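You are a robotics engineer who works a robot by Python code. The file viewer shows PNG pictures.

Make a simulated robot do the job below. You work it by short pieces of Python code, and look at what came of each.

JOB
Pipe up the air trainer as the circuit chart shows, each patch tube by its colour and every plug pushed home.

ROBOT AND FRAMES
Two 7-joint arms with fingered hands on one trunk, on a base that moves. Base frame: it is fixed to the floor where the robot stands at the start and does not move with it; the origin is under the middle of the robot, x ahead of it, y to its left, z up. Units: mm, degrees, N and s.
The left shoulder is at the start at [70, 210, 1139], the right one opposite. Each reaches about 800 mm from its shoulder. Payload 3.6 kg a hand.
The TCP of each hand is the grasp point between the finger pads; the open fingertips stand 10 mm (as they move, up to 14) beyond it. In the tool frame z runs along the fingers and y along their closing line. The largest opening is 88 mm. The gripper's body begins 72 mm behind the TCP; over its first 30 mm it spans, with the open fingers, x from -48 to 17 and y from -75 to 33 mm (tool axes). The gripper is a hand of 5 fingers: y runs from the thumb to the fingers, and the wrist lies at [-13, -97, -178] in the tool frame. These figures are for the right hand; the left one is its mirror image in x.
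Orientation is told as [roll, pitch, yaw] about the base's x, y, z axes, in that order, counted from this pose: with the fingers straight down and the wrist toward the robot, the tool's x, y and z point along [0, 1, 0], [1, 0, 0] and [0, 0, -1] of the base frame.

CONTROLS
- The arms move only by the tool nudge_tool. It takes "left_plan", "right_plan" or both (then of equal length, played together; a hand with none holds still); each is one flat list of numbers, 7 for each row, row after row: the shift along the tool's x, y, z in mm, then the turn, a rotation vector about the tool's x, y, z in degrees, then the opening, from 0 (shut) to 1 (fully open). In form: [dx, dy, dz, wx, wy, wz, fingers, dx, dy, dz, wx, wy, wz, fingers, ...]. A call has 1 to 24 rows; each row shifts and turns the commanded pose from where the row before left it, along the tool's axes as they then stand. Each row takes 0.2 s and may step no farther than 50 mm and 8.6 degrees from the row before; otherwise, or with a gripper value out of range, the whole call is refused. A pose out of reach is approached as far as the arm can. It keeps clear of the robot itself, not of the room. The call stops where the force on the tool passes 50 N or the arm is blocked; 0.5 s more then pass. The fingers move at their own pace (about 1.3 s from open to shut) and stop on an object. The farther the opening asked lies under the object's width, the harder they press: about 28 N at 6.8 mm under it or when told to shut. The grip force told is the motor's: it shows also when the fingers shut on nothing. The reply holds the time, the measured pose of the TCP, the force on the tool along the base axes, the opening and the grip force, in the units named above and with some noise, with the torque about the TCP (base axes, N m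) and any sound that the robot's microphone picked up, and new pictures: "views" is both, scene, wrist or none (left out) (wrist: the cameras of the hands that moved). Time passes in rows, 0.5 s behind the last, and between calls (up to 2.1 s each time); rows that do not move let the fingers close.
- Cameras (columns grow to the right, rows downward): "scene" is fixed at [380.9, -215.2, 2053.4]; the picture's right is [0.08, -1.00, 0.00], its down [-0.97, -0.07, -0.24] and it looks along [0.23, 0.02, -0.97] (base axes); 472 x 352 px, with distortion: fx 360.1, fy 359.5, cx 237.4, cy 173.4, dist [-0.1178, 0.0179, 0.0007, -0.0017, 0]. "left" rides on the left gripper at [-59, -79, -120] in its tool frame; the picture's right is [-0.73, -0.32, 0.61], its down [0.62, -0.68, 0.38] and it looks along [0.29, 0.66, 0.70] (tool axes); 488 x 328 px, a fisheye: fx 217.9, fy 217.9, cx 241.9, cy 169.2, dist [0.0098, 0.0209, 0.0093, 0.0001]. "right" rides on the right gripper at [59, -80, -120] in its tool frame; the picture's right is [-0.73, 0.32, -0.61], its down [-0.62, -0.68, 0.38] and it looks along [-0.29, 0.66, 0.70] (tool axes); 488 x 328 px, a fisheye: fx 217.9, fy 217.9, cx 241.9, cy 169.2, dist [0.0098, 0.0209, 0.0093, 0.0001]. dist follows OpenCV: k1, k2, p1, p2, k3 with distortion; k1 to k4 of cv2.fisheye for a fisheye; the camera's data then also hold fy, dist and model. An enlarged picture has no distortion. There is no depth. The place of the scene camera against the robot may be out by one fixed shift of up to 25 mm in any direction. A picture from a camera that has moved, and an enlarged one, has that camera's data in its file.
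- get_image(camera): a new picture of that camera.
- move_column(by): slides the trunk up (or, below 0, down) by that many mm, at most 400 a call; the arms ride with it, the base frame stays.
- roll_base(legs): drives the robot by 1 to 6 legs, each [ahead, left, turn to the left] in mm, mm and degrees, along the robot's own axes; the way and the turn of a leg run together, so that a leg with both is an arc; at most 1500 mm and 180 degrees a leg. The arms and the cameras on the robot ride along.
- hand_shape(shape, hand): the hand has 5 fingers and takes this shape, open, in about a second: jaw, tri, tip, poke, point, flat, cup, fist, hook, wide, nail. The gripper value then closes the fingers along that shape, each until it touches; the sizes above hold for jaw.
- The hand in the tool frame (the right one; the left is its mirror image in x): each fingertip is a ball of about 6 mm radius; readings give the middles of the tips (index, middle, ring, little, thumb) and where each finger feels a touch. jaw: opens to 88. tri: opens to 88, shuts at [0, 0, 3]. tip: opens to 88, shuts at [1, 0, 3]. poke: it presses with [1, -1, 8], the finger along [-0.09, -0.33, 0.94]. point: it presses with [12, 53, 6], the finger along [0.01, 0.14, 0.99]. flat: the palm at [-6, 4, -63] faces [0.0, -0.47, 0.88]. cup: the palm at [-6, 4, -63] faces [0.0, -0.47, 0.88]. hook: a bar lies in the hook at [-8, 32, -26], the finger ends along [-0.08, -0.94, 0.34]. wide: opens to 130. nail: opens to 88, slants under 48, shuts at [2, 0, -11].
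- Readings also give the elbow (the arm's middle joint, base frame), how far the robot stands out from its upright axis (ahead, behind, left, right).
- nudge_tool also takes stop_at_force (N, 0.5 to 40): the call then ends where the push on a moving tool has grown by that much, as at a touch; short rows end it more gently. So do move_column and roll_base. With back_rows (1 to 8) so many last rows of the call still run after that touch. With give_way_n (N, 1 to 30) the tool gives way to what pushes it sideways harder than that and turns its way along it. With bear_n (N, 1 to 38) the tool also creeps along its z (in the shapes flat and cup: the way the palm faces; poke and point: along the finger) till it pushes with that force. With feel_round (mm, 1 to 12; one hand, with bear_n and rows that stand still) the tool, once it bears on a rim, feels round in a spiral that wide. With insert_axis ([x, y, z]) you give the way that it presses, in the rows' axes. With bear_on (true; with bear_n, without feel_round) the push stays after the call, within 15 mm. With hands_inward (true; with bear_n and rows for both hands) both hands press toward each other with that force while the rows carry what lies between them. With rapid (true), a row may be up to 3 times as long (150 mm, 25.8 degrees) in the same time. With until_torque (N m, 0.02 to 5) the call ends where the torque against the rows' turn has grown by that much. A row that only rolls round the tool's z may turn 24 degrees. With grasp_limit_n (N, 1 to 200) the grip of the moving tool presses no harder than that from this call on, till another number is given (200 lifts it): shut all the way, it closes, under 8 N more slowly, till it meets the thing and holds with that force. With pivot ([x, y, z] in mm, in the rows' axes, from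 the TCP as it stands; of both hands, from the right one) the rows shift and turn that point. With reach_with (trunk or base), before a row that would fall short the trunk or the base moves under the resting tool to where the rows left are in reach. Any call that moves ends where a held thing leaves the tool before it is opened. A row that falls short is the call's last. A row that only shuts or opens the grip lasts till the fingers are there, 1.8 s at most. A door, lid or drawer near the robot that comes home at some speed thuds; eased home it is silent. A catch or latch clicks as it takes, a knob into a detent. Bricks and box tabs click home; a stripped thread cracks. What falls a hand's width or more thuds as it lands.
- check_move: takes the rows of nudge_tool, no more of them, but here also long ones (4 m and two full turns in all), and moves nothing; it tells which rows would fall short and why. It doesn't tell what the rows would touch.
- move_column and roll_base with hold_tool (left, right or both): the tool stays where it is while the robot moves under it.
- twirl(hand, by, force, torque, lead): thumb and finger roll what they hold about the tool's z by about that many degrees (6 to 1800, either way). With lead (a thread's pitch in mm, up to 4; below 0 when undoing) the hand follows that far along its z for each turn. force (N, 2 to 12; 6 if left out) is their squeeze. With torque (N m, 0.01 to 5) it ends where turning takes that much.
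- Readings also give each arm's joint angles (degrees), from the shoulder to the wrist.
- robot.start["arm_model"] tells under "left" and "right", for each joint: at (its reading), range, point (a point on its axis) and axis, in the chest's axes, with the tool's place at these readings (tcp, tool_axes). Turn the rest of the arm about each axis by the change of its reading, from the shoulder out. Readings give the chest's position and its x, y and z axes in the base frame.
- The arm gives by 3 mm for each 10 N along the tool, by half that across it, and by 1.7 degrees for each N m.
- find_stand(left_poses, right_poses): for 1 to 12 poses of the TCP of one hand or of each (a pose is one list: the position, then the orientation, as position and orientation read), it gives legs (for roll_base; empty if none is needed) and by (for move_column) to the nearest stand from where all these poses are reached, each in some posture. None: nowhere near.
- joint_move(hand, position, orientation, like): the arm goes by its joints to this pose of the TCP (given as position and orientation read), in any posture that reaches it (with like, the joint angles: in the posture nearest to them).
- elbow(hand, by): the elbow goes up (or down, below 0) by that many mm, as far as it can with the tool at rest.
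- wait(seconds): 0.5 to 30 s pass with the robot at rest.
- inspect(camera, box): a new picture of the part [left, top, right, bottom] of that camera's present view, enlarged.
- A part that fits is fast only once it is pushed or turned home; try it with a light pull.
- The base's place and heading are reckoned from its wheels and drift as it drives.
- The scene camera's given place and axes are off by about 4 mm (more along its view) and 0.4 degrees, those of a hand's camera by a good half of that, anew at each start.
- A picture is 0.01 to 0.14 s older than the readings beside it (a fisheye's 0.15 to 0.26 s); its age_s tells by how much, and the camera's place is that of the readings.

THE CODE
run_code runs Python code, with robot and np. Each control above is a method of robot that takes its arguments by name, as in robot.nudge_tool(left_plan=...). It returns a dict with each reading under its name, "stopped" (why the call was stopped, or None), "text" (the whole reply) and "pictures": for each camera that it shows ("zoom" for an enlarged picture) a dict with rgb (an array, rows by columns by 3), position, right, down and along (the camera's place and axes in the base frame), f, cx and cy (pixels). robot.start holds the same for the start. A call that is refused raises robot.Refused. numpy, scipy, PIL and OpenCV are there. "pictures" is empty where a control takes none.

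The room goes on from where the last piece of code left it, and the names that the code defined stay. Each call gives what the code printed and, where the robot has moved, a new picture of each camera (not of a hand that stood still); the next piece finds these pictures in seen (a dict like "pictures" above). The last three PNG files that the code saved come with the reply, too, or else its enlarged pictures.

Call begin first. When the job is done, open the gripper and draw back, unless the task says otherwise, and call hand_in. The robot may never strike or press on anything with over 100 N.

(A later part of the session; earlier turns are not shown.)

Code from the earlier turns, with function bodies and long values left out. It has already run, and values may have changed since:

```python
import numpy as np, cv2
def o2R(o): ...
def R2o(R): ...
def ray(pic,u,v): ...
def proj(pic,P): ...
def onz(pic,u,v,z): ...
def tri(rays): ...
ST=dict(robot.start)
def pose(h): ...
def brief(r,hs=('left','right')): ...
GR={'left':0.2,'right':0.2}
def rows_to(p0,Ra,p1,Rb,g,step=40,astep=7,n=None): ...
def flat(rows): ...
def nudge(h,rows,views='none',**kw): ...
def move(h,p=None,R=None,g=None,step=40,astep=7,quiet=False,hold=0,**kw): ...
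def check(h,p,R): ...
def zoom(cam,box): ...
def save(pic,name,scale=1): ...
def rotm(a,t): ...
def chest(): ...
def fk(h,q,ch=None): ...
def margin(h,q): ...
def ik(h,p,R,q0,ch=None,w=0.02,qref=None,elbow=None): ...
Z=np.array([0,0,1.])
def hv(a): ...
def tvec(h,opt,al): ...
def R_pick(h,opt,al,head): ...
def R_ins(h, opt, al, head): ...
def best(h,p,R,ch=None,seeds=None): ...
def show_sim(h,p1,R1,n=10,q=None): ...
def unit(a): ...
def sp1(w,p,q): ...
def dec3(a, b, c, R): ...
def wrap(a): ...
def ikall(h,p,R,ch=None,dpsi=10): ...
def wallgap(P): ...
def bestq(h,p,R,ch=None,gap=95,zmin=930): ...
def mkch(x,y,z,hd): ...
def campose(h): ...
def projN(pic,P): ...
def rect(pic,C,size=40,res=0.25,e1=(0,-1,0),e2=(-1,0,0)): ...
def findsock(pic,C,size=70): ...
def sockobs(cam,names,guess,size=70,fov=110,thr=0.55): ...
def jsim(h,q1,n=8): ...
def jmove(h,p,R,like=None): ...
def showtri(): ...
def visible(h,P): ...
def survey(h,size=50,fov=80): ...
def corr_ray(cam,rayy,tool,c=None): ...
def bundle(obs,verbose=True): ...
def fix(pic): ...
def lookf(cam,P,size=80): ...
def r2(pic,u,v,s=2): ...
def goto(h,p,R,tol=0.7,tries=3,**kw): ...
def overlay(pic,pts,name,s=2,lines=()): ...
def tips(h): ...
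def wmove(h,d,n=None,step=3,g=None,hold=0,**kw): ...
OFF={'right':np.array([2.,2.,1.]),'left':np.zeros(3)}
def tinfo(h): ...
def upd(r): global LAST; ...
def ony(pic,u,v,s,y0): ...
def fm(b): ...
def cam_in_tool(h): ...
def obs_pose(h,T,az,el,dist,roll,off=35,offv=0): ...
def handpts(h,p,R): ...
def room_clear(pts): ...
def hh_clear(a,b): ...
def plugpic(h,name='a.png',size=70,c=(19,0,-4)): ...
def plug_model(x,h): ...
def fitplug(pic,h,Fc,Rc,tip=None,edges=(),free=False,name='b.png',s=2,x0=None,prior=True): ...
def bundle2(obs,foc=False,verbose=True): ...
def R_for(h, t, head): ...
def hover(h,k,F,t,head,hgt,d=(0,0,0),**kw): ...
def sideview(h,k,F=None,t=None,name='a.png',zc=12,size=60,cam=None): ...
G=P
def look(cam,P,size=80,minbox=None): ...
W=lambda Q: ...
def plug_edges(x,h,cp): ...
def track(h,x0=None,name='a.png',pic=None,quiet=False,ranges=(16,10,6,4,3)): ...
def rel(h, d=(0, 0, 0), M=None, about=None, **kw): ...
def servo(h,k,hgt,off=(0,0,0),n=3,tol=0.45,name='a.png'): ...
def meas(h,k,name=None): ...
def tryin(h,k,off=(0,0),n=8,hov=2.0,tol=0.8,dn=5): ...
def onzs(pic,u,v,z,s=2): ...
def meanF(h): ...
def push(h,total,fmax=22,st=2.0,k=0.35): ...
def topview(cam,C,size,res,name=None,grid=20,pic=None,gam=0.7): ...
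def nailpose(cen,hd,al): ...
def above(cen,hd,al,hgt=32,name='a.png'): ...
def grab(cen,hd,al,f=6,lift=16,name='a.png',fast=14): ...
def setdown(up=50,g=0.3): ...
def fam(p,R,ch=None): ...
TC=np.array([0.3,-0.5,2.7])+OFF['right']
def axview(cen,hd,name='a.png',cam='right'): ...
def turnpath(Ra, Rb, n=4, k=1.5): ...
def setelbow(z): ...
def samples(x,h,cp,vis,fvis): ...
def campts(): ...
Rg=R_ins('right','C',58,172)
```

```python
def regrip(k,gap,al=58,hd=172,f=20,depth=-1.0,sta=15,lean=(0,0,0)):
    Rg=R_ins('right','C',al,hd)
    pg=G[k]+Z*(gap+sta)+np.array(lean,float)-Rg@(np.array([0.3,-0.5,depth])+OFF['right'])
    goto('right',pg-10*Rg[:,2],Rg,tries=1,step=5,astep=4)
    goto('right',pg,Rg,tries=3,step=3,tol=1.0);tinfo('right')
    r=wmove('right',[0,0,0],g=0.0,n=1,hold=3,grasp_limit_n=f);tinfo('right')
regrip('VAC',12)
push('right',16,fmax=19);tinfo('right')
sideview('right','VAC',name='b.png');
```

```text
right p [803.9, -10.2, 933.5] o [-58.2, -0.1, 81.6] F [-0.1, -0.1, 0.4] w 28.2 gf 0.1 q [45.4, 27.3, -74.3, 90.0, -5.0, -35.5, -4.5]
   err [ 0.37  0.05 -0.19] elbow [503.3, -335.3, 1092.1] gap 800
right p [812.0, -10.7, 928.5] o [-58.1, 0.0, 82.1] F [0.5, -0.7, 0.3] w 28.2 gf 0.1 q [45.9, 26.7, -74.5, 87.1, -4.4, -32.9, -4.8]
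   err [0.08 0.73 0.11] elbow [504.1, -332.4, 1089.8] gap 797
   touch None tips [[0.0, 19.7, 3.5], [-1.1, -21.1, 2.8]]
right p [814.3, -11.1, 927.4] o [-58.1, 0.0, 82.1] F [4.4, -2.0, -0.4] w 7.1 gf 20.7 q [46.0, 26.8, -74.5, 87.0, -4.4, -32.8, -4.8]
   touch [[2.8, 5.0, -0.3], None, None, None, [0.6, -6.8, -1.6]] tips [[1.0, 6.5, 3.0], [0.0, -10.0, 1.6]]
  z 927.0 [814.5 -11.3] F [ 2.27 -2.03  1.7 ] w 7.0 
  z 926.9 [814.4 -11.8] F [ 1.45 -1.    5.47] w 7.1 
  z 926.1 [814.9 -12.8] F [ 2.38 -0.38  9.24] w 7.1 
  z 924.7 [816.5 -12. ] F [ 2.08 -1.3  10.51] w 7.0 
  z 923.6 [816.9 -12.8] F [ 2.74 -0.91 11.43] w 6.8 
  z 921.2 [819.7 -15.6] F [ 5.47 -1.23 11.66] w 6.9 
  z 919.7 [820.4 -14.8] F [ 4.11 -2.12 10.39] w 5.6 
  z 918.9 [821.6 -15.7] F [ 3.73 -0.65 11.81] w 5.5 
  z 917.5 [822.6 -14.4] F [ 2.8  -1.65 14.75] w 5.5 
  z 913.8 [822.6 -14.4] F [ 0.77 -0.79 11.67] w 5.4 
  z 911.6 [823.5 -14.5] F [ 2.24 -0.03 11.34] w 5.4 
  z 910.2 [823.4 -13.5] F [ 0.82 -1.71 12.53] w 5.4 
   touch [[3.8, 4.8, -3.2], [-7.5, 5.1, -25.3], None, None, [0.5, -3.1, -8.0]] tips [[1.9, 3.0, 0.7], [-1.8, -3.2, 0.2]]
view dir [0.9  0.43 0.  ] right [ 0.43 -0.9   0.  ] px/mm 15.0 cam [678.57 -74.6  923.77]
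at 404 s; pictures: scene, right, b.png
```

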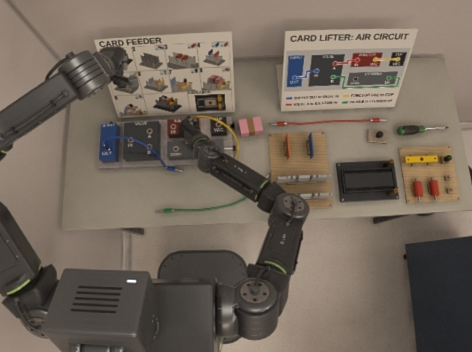

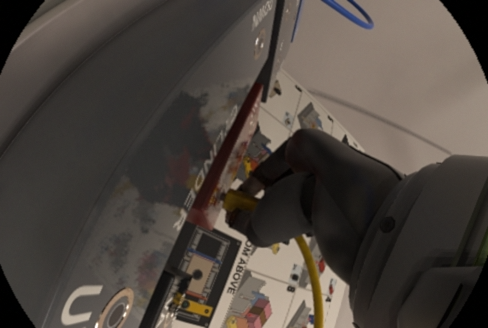

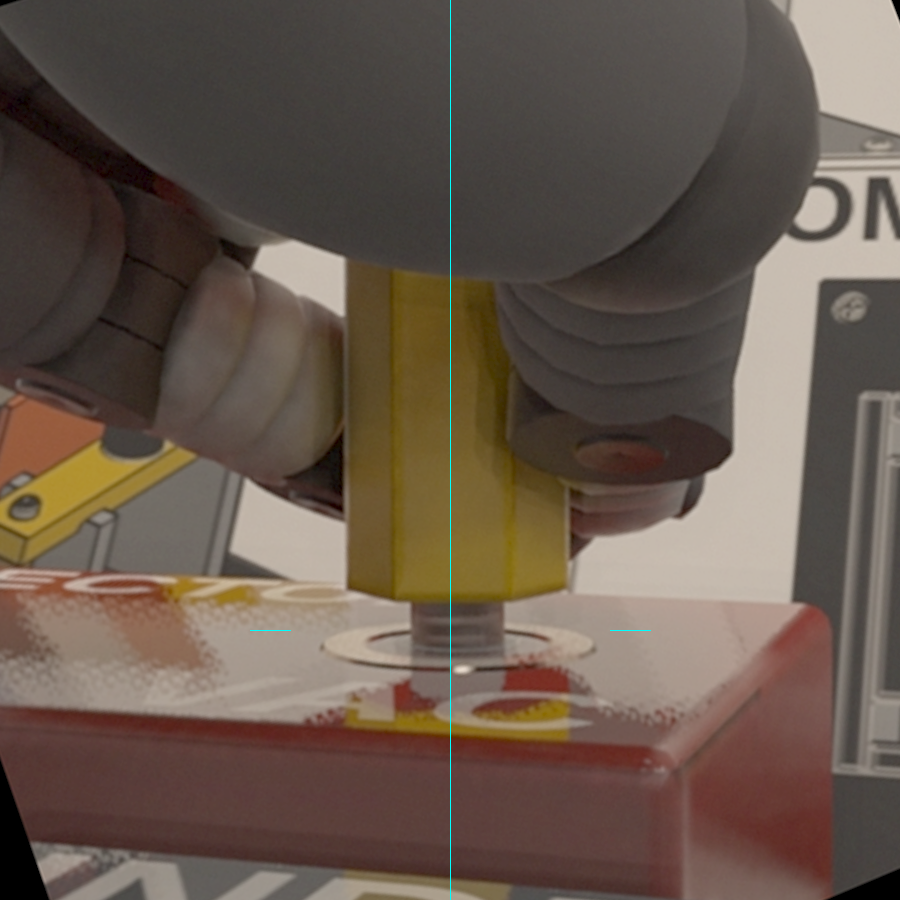

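```python
def release(back=30,up=0):
    p,R=pose('right');hb=-R[:,2].copy();hb[2]=0;hb=unit(hb)
    Fm=meanF('right')
    if Fm[2]>3: wmove('right',[0,0,min(3.5,Fm[2]*0.25)],n=1)
    GR['right']=0.12;nudge('right',[list(R.T@(2*hb))+[0,0,0,0.12],list(R.T@(2*hb))+[0,0,0,0.2]])
    GR['right']=0.33;r=nudge('right',[list(R.T@(3*hb))+[0,0,0,0.28],list(R.T@(3*hb))+[0,0,0,0.33],[0,0,0,0,0,0,0.33]]);brief(r,('right',))
    if back>10: wmove('right',(back-10)*hb+[0,0,up],step=7)
release(12,8)
regrip('VAC',3.5,sta=18,depth=0.5,f=22)
push('right',7,fmax=19,k=0.15);tinfo('right')
sideview('right','VAC',name='b.png');
```

```text
right p [823.6, -13.6, 910.4] o [-58.1, 0.0, 82.4] F [0.0, 0.0, 7.5] w 5.4 gf 20.2 q [45.3, 25.2, -74.0, 81.5, -5.6, -28.5, -4.6]
right p [813.6, -12.8, 906.7] o [-57.9, 0.2, 82.3] F [0.6, -0.1, 0.5] w 29.0 gf 0.1 q [43.9, 25.6, -73.7, 83.4, -6.7, -30.0, -4.4]
right p [811.5, -12.4, 916.0] o [-57.9, 0.2, 82.3] F [-0.5, 0.8, -0.7] w 29.0 gf 0.0 q [44.5, 26.2, -74.0, 85.4, -5.6, -31.5, -4.9]
right p [802.5, -11.2, 929.8] o [-57.9, 0.3, 82.3] F [1.1, 0.7, -0.1] w 29.0 gf 0.1 q [45.0, 27.5, -74.2, 89.8, -4.3, -34.7, -5.5]
   err [ 0.23 -1.13  0.81] elbow [502.4, -340.4, 1091.0] gap 805
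right p [810.5, -11.7, 923.4] o [-57.7, 0.2, 82.3] F [0.3, -0.1, -0.6] w 29.0 gf 0.0 q [46.1, 26.8, -75.2, 86.8, -4.3, -32.8, -4.5]
   err [-0.16 -0.45 -0.29] elbow [506.4, -333.5, 1096.6] gap 798
   touch None tips [[-0.3, 20.0, 2.9], [0.9, -21.2, 3.1]]
right p [813.1, -13.5, 924.8] o [-57.7, 0.2, 82.3] F [3.8, -2.6, -0.7] w 8.3 gf 21.9 q [46.1, 26.9, -75.1, 86.7, -4.3, -32.6, -4.5]
   touch [[2.3, 6.2, 1.6], None, None, None, [1.1, -6.3, -1.3]] tips [[1.3, 9.8, 4.1], [-0.1, -7.3, 2.3]]
  z 924.5 [813.3 -13.8] F [ 2.97 -1.32  1.74] w 8.4 
  z 922.7 [814.7 -12.9] F [ 2.82 -1.63  5.42] w 8.4 
  z 922.2 [815.1 -12.8] F [ 1.46 -2.15  7.63] w 8.4 
  z 921.2 [814.2 -11.1] F [ 2.48 -1.58 12.03] w 8.3 
  z 919.3 [813.9 -12.7] F [ 3.88 -1.77 12.28] w 9.1 
   >> heard: snap
  z 917.8 [814.3 -14.8] F [ 3.08 -0.59 10.98] w 9.2 
  z 916.5 [813.9 -14.1] F [ 3.41 -1.65 13.32] w 9.3 
   touch [[1.9, 4.7, 0.6], None, None, None, [0.7, -5.3, -2.0]] tips [[0.8, 8.2, 1.3], [0.1, -6.0, 0.6]]
view dir [0.92 0.4  0.  ] right [ 0.4  -0.92  0.  ] px/mm 15.0 cam [670.17 -72.99 930.57]
at 421 s; pictures: scene, right, b.png
```

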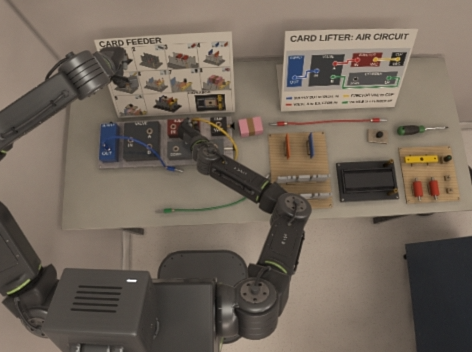

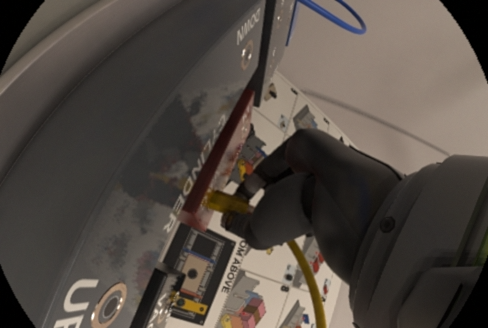

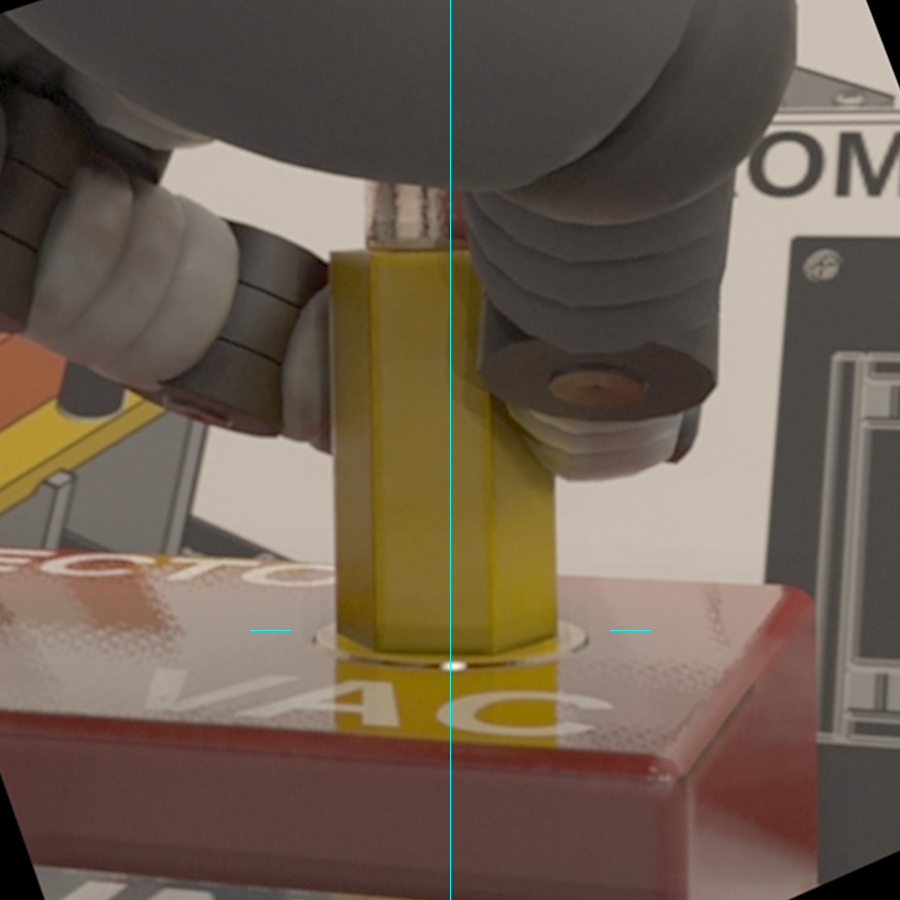

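```python
def release(back=30,up=0):
    p,R=pose('right');hb=-R[:,2].copy();hb[2]=0;hb=unit(hb)
    for i in range(3):
        Fm=meanF('right')
        if Fm[2]<3: break
        nudge('right',[list(R.T@[0,0,min(4,Fm[2]*0.3)])+[0,0,0,GR['right']]])
    nudge('right',[list(R.T@(1*hb))+[0,0,0,0.14],list(R.T@(2*hb))+[0,0,0,0.22]])
    GR['right']=0.33;r=nudge('right',[list(R.T@(3*hb))+[0,0,0,0.28],list(R.T@(4*hb))+[0,0,0,0.33],[0,0,0,0,0,0,0.33]]);brief(r,('right',))
    if back>10: wmove('right',(back-10)*hb+[0,0,up],step=7)
push('right',1,fmax=16,k=0.1,st=1.5)
release(45,25)
sideview('right','VAC',name='b.png',zc=18,size=75)
move('right',[690,10,1010],R_ins('right','C',55,185),step=15)
topview('left',[720,-100,857],(440,320),0.4,'a.png',50);
```

```text
z 916.2 [816.1 -12.6] F [ 3.93 -1.08 13.45] w 9.6 
  z 914.1 [816.4 -14.3] F [ 4.9   0.11 14.71] w 9.2 
right p [806.0, -12.6, 914.1] o [-58.0, 0.3, 82.2] F [-0.4, 0.1, -0.2] w 25.8 gf 0.0 q [43.8, 26.6, -74.1, 86.5, -6.8, -32.2, -4.1]
right p [771.4, -8.0, 937.3] o [-57.9, 0.3, 82.2] F [-0.7, -0.1, 0.4] w 25.8 gf 0.1 q [42.6, 29.3, -74.0, 97.6, -6.4, -40.4, -4.9]
view dir [0.96 0.29 0.  ] right [ 0.29 -0.96  0.  ] px/mm 12.0 cam [625.88 -67.39 952.09]
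right p [688.9, 10.2, 1010.9] o [-54.9, 0.0, 94.8] F [1.0, 0.4, -0.3] w 25.8 gf 0.1 q [49.7, 37.7, -78.0, 120.2, 9.5, -46.7, -12.5]
   err [-1.1  0.2  0.9] ang 0.22
at 433 s; pictures: scene, right, b.png, a.png
```

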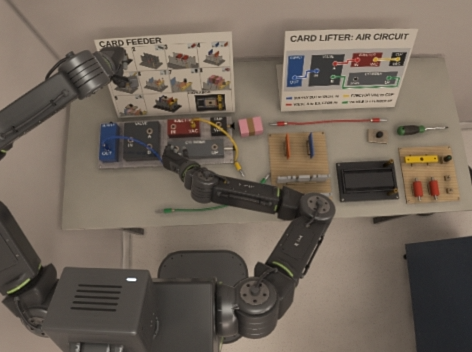

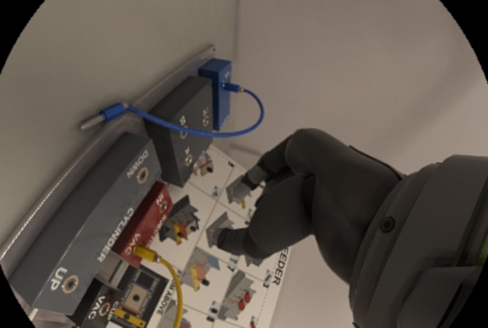

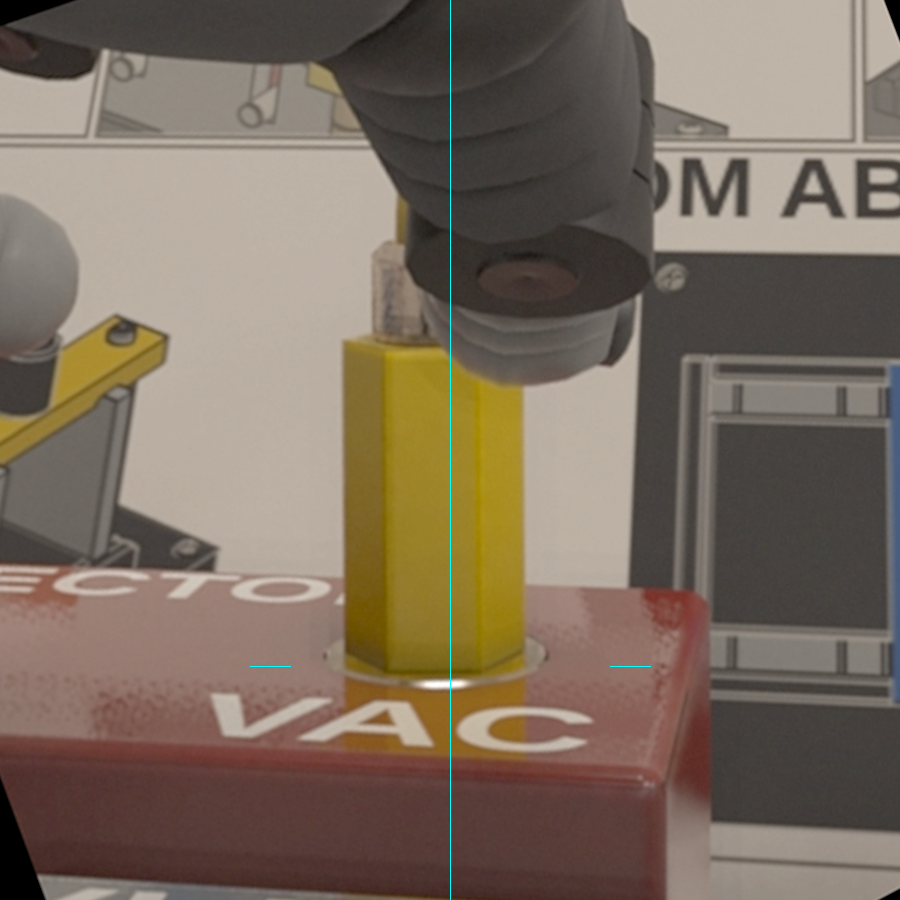

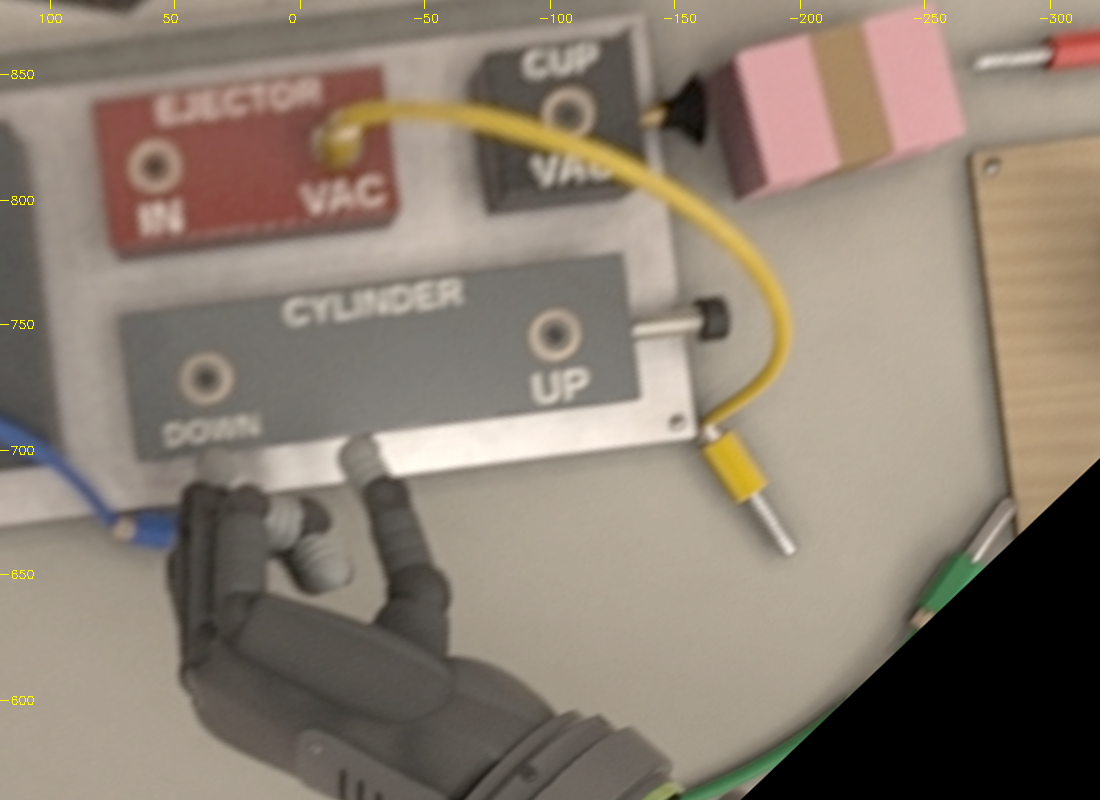

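```python
r=upd(robot.hand_shape(shape='nail',hand='right'));GR['right']=0.25
cy=np.array([693.3,-174.2,857.])
print(bestq('right',*nailpose(cy,214,86)))
show_sim('right',[650,-150,1000],R_pick('right','C',86,214),5)
```

```text
(np.float64(18.45438024408665), array([  76.1 ,   29.38, -122.07,   57.97,  143.81,  -62.55, -113.09]), array([ 564.19, -342.97, 1204.69]), array([ 770.1 , -238.73, 1024.65]))
1 e0.0 m24 [ 59.  44. -82. 120.  37. -42. -23.] elb [ 512. -414. 1169.] wr [ 587. -132. 1151.]
2 e0.0 m27 [ 65.  49. -82. 117.  66. -43. -43.] elb [ 510. -431. 1195.] wr [ 619. -160. 1171.]
3 e0.0 m28 [ 66.  50. -79. 111.  89. -53. -60.] elb [ 508. -436. 1201.] wr [ 654. -183. 1182.]
4 e0.0 m15 [ 66.  49. -78. 102. 103. -66. -70.] elb [ 512. -433. 1204.] wr [ 690. -202. 1184.]
5 e0.0 m1 [ 68.  47. -78.  93. 112. -80. -77.] elb [ 520. -423. 1204.] wr [ 725. -216. 1177.]
at 434 s; pictures: scene, right
```

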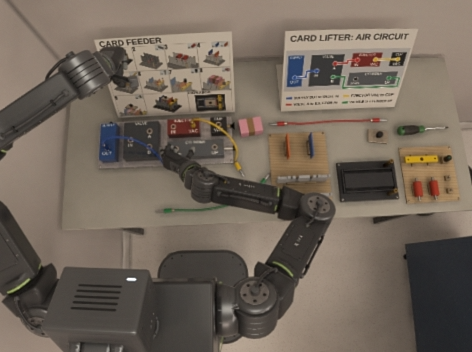

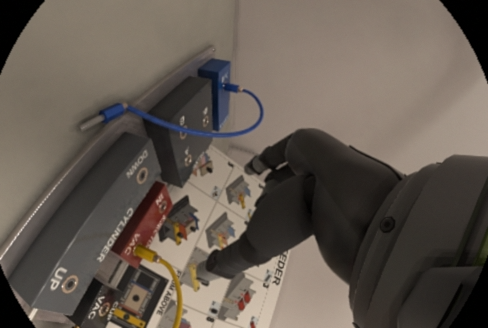

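```python
move('right',[630,-120,960],R_pick('right','C',88,190),step=20,astep=7);print(ST['right_elbow'])
move('right',[650,-190,930],R_pick('right','C',88,214),step=15,astep=6);print(ST['right_elbow'])
cp=cy+27*hv(214)
z=above(cp,214,88,hgt=30)
```

```text
right p [630.2, -120.2, 961.0] o [2.0, -0.2, 100.2] F [-0.4, 0.5, 0.1] w 22.4 gf 0.1 q [65.4, 52.2, -85.8, 105.5, 101.5, -54.3, -51.7]
   err [ 0.2 -0.2  1. ] ang 0.28
[498.5, -447.9, 1200.1]
right p [650.6, -192.2, 929.1] o [2.3, -0.1, 123.9] F [0.3, -0.6, 0.0] w 22.4 gf 0.0 q [64.3, 50.2, -85.3, 88.0, 112.4, -72.7, -89.3]
   err [ 0.6 -2.2 -0.9] ang 0.33
[501.9, -437.5, 1194.2]
right p [670.8, -187.1, 878.6] o [1.9, 0.2, 124.0] F [0.4, -0.5, -0.4] w 22.4 gf 0.0 q [60.0, 43.5, -84.9, 75.7, 111.2, -71.5, -96.5]
   err [-2.32  0.11  0.41] elbow [514.9, -410.0, 1167.4] gap 876
at 441 s; pictures: scene, right, a.png
```

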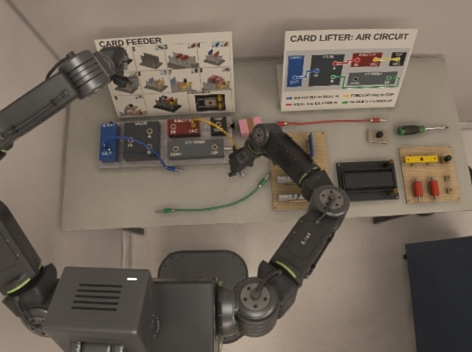

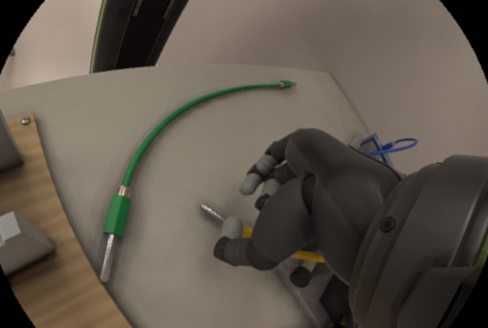

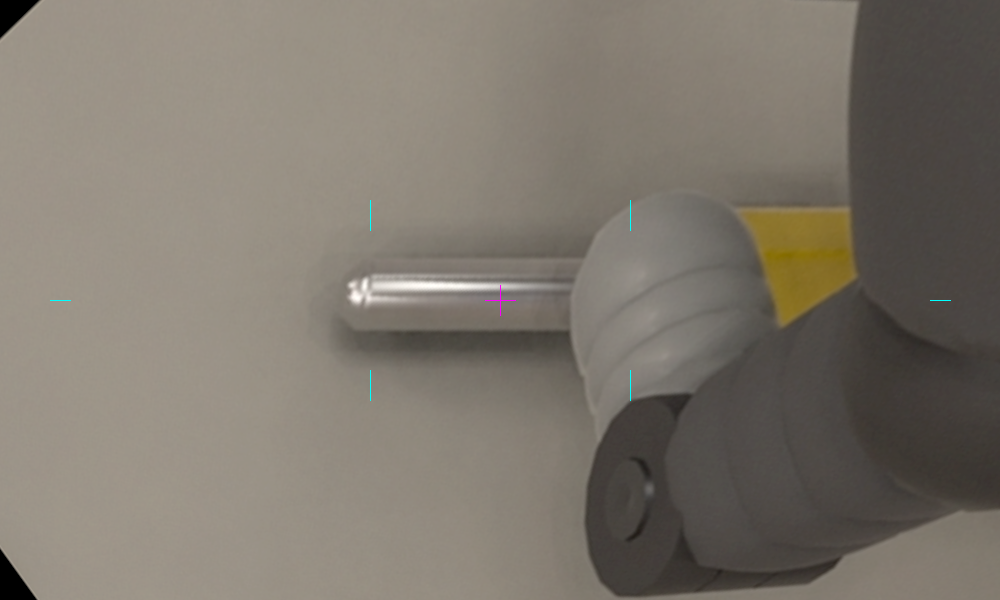

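```python
import inspect as _i
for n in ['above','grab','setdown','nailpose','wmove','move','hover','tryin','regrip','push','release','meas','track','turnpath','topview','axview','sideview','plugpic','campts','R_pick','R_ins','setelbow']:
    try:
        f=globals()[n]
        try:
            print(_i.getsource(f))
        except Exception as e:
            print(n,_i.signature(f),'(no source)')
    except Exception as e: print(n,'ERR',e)
print(brief() if callable(brief) else '')
```

```text
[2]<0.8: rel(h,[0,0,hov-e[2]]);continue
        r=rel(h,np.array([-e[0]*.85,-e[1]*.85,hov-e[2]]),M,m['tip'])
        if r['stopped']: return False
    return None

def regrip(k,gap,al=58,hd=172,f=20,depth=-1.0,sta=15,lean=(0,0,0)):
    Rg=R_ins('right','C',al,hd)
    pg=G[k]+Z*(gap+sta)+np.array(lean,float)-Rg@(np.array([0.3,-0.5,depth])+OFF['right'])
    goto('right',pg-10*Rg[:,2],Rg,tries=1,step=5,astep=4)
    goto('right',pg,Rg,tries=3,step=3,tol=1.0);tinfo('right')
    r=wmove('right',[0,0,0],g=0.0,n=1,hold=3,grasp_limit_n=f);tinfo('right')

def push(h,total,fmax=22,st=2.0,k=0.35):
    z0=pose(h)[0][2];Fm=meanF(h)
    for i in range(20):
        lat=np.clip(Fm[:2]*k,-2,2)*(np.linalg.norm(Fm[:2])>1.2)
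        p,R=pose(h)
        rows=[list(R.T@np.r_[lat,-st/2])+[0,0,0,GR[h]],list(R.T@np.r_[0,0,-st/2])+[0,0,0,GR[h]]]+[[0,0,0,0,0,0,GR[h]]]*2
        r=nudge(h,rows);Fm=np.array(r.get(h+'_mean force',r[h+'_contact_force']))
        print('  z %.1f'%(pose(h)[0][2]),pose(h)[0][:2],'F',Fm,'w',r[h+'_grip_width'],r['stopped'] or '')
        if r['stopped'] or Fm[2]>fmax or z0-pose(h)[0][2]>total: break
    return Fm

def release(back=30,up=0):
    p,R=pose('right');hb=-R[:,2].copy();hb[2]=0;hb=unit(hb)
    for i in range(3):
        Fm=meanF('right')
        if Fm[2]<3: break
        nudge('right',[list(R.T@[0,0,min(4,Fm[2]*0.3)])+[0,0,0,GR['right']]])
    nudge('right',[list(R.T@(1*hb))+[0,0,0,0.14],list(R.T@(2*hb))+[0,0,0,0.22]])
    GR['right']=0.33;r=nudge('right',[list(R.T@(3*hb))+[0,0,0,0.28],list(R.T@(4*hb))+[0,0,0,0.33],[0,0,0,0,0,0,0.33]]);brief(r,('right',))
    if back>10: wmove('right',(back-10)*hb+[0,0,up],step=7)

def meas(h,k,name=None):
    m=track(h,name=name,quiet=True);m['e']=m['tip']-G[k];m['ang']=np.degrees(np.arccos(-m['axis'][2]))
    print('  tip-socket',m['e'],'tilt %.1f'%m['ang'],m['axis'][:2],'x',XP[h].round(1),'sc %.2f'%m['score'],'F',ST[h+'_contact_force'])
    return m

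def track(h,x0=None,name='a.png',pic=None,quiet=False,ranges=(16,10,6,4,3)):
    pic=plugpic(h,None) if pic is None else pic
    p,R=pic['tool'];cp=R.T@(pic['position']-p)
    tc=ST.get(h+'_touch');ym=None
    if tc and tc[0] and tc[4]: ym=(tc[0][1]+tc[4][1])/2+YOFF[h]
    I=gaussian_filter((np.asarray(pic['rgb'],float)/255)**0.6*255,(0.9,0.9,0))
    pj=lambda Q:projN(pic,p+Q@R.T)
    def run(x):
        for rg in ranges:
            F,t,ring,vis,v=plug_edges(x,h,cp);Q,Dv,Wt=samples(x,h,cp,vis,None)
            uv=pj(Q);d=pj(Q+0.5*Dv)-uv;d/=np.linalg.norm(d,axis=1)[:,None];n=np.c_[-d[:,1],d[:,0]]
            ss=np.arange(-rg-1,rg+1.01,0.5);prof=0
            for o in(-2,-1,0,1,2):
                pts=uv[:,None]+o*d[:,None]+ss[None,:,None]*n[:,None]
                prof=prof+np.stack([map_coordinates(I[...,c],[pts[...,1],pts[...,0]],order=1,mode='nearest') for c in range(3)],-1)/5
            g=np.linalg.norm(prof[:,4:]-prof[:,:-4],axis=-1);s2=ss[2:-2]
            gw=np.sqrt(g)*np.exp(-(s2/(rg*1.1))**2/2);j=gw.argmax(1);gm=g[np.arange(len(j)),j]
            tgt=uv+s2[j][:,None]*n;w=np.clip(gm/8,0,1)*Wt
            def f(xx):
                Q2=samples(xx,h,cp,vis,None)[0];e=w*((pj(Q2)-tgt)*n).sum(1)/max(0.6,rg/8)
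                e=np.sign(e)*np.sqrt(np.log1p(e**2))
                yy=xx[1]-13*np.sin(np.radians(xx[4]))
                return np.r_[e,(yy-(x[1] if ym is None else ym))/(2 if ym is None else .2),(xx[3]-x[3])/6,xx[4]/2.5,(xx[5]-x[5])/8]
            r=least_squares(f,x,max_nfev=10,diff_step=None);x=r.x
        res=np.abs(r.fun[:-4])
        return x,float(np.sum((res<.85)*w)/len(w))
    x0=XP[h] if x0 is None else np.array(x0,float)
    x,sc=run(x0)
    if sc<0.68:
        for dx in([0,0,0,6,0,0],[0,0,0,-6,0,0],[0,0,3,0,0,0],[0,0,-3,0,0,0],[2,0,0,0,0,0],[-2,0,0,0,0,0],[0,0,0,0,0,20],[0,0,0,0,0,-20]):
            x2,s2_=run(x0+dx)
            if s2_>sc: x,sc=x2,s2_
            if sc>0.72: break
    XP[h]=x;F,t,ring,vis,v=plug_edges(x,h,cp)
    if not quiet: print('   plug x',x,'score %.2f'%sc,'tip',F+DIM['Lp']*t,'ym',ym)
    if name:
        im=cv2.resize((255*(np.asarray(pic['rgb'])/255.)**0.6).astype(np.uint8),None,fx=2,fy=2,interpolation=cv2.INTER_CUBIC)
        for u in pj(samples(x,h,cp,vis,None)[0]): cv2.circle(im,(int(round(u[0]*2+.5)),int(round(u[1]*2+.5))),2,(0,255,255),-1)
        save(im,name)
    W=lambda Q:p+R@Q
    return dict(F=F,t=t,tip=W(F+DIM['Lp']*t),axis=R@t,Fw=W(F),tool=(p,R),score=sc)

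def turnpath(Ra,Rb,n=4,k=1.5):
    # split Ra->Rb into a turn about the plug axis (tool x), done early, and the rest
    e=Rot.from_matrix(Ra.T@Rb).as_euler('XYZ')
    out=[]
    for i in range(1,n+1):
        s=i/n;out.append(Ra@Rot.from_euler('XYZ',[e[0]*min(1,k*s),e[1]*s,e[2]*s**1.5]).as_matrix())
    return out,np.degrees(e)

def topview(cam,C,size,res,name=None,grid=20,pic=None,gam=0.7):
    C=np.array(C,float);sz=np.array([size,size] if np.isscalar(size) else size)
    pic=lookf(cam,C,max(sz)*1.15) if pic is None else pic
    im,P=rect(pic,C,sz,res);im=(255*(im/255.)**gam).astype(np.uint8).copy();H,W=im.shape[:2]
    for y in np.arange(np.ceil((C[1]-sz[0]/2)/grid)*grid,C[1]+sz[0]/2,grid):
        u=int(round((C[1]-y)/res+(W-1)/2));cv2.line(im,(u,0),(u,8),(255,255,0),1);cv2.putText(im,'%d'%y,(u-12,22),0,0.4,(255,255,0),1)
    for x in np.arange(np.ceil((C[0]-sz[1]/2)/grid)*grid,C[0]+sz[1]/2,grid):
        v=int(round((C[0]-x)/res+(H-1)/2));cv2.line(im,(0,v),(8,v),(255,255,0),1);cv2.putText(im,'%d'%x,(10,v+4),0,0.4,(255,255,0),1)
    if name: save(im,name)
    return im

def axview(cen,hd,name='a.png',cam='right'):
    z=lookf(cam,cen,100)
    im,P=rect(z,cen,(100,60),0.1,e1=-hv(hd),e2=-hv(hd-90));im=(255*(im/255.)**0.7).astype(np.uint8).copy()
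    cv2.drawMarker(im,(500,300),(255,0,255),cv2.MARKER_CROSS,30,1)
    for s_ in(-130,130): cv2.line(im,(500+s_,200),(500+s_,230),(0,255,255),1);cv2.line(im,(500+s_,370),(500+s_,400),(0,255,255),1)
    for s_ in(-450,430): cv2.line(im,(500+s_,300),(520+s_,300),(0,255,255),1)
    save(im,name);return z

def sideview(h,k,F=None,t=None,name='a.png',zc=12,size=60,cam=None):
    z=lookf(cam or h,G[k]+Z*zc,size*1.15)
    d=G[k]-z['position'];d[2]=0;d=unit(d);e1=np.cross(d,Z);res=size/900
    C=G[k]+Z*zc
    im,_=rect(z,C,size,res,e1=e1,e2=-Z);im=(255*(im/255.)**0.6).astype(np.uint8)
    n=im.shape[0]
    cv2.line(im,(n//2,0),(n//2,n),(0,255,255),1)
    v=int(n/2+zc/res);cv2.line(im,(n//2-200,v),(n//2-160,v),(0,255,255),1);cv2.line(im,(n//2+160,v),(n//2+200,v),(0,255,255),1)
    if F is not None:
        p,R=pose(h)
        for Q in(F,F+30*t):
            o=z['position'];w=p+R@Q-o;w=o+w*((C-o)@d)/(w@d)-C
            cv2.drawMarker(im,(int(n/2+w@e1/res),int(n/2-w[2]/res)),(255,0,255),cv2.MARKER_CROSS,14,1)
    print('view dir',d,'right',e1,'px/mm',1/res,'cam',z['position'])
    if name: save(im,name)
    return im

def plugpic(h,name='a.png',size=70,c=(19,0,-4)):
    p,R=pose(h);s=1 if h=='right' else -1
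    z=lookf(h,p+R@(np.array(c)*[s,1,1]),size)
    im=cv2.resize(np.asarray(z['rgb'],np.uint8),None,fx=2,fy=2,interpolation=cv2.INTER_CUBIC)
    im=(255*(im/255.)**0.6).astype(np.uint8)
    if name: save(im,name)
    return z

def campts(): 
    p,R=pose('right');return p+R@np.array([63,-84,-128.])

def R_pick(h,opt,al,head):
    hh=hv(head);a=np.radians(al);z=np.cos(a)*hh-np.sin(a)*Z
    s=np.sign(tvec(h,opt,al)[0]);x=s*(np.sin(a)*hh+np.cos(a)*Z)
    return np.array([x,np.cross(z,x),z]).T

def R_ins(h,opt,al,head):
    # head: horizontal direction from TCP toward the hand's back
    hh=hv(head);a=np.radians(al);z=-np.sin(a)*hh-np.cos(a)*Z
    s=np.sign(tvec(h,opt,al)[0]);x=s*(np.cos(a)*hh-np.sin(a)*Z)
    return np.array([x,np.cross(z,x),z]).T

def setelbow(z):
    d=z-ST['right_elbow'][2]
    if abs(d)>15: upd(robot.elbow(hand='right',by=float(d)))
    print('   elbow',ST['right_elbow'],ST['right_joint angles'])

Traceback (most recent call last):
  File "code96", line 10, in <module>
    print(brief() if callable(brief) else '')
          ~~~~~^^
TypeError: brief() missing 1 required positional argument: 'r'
at 441 s; pictures: none, as the robot has not moved
```

```python
print(pose('right'),GR,cp,cy,OFF,TC)
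```

```text
(array([ 670.6, -187.1,  878.5]), array([[-0.83, -0.56, -0.03],
       [-0.56,  0.83, -0.02],
       [ 0.03, -0.  , -1.  ]])) {'left': 0.2, 'right': 0.25} [ 670.92 -189.3   857.  ] [ 693.3 -174.2  857. ] {'right': array([1. , 0.3, 2. ]), 'left': array([0., 0., 0.])} [ 1.3 -0.2  4.7]
at 441 s; pictures: none, as the robot has not moved
```

```python
topview('scene',[720,-60,870],(800,520),0.8,'a.png',50)
topview('left',[740,-60,870],(520,400),0.5,'b.png',20)
axview(cp,214,'c.png')
```

```text
at 441 s; pictures: a.png, b.png, c.png
```

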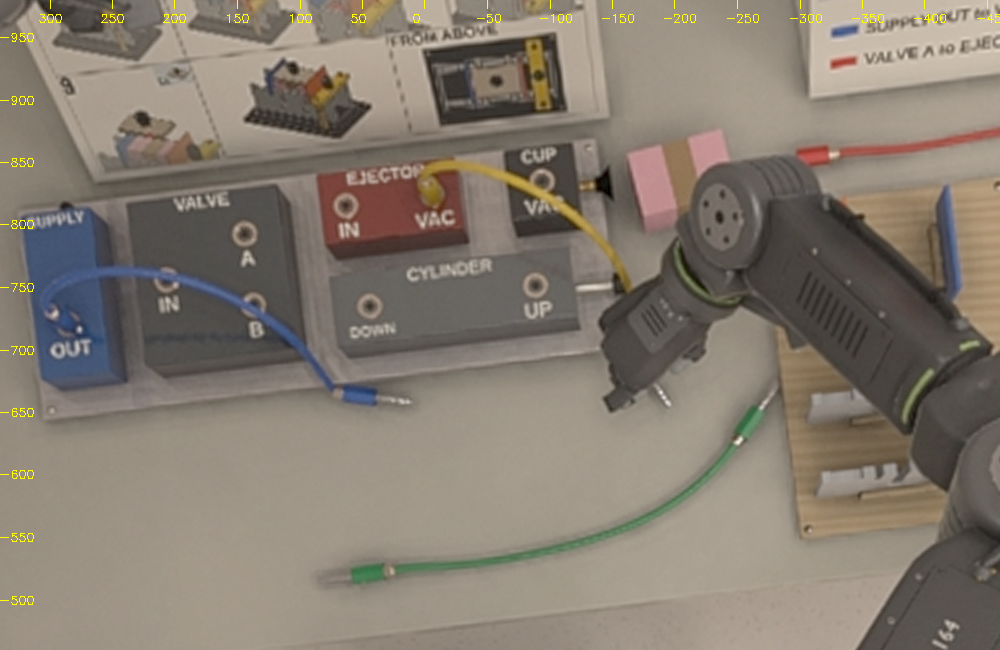

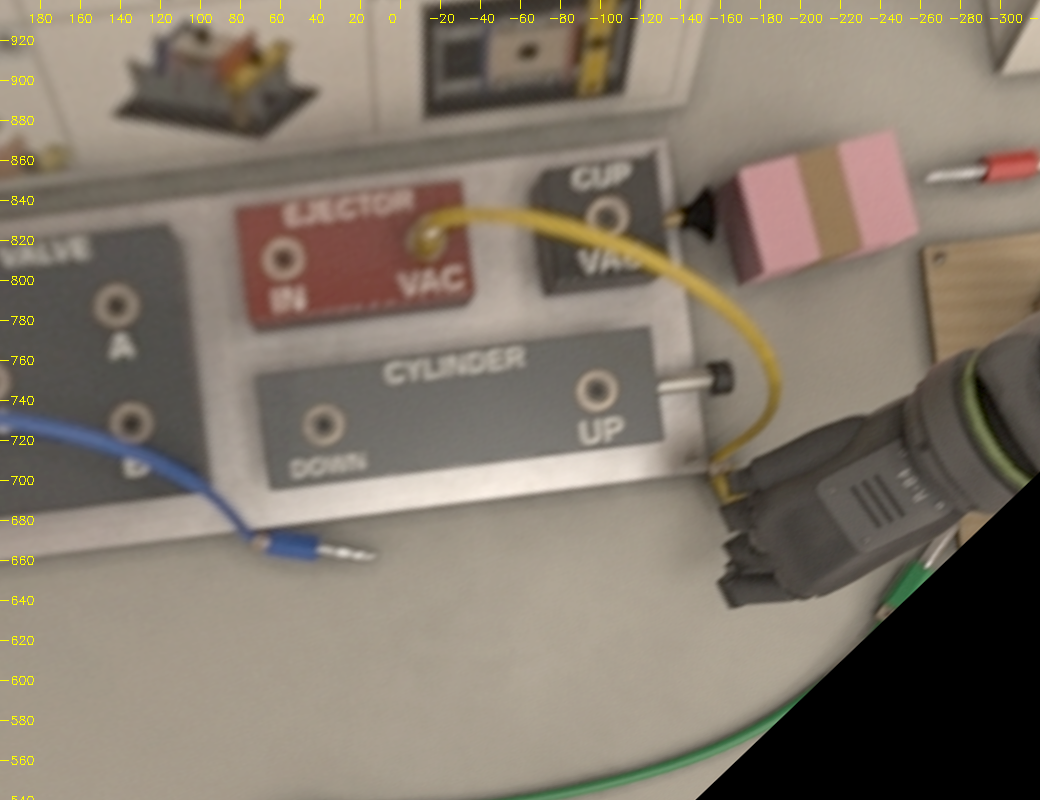

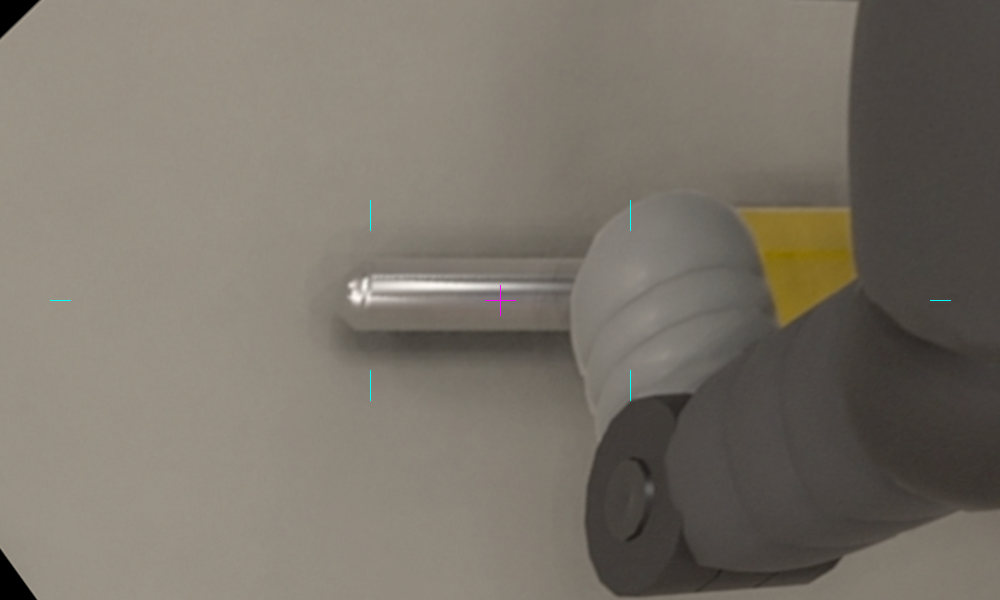

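```python
ok=grab(cp,214,88,f=6,lift=3,name='a.png')
if ok:
    r=wmove('right',32*hv(214),step=5,hold=1);tinfo('right')
    plugpic('right','b.png',100,(0,0,-8))
    topview('left',[700,-140,870],(300,240),0.3,'c.png',20)
```

```text
right p [674.5, -187.1, 861.8] o [2.1, 0.0, 123.9] F [0.0, -0.2, 0.0] w 22.4 gf 0.1 q [59.5, 41.4, -86.7, 71.4, 112.5, -70.5, -99.5]
   err [ 1.38  0.11 -0.39] elbow [516.4, -397.9, 1159.3] gap 864
right p [670.8, -187.1, 846.3] o [2.1, 0.0, 124.0] F [-0.4, -1.0, 3.7] w 21.3 gf 0.0 q [57.7, 40.1, -86.3, 69.1, 112.0, -69.8, -101.1]
STOPPED stopped in row 16 (right hand): the force on the tool changed by as much as was asked; the commanded pose now lies on the row's line, as far along as the tool got
   touch [[4.3, 12.8, -4.1], None, None, None, None] tips [[1.8, 17.0, -10.0], [2.4, -17.0, -11.2]]
   vs plan [-2.32  0.11 -1.89]
right p [671.5, -187.8, 844.2] o [2.1, 0.0, 123.9] F [-1.0, -0.4, 0.8] w 3.8 gf 5.8 q [57.7, 40.1, -86.4, 69.0, 112.0, -69.7, -101.2]
   touch [[3.3, 1.7, -12.1], None, None, None, [2.8, -6.2, -11.6]] tips [[4.2, 5.1, -10.8], [1.7, -9.2, -12.9]]
right p [672.1, -187.5, 847.5] o [2.1, 0.0, 123.9] F [-0.3, 0.2, 1.1] w 1.6 gf 6.5 q [57.8, 40.4, -86.3, 69.5, 111.9, -69.8, -100.9]
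   touch [[4.4, 1.0, -10.9], None, None, None, [2.5, -6.2, -11.4]] tips [[4.1, 3.7, -10.3], [1.7, -9.2, -12.9]]
right p [645.3, -205.8, 848.0] o [2.0, 0.0, 123.9] F [0.5, -0.2, 0.0] w 1.6 gf 6.2 q [55.8, 46.5, -86.1, 77.9, 110.7, -67.6, -99.3]
   touch [[3.7, 0.8, -11.4], None, None, None, [2.6, -6.4, -12.0]] tips [[4.1, 3.7, -10.3], [1.7, -9.2, -12.9]]
at 451 s; pictures: scene, right, a.png, b.png, c.png
```

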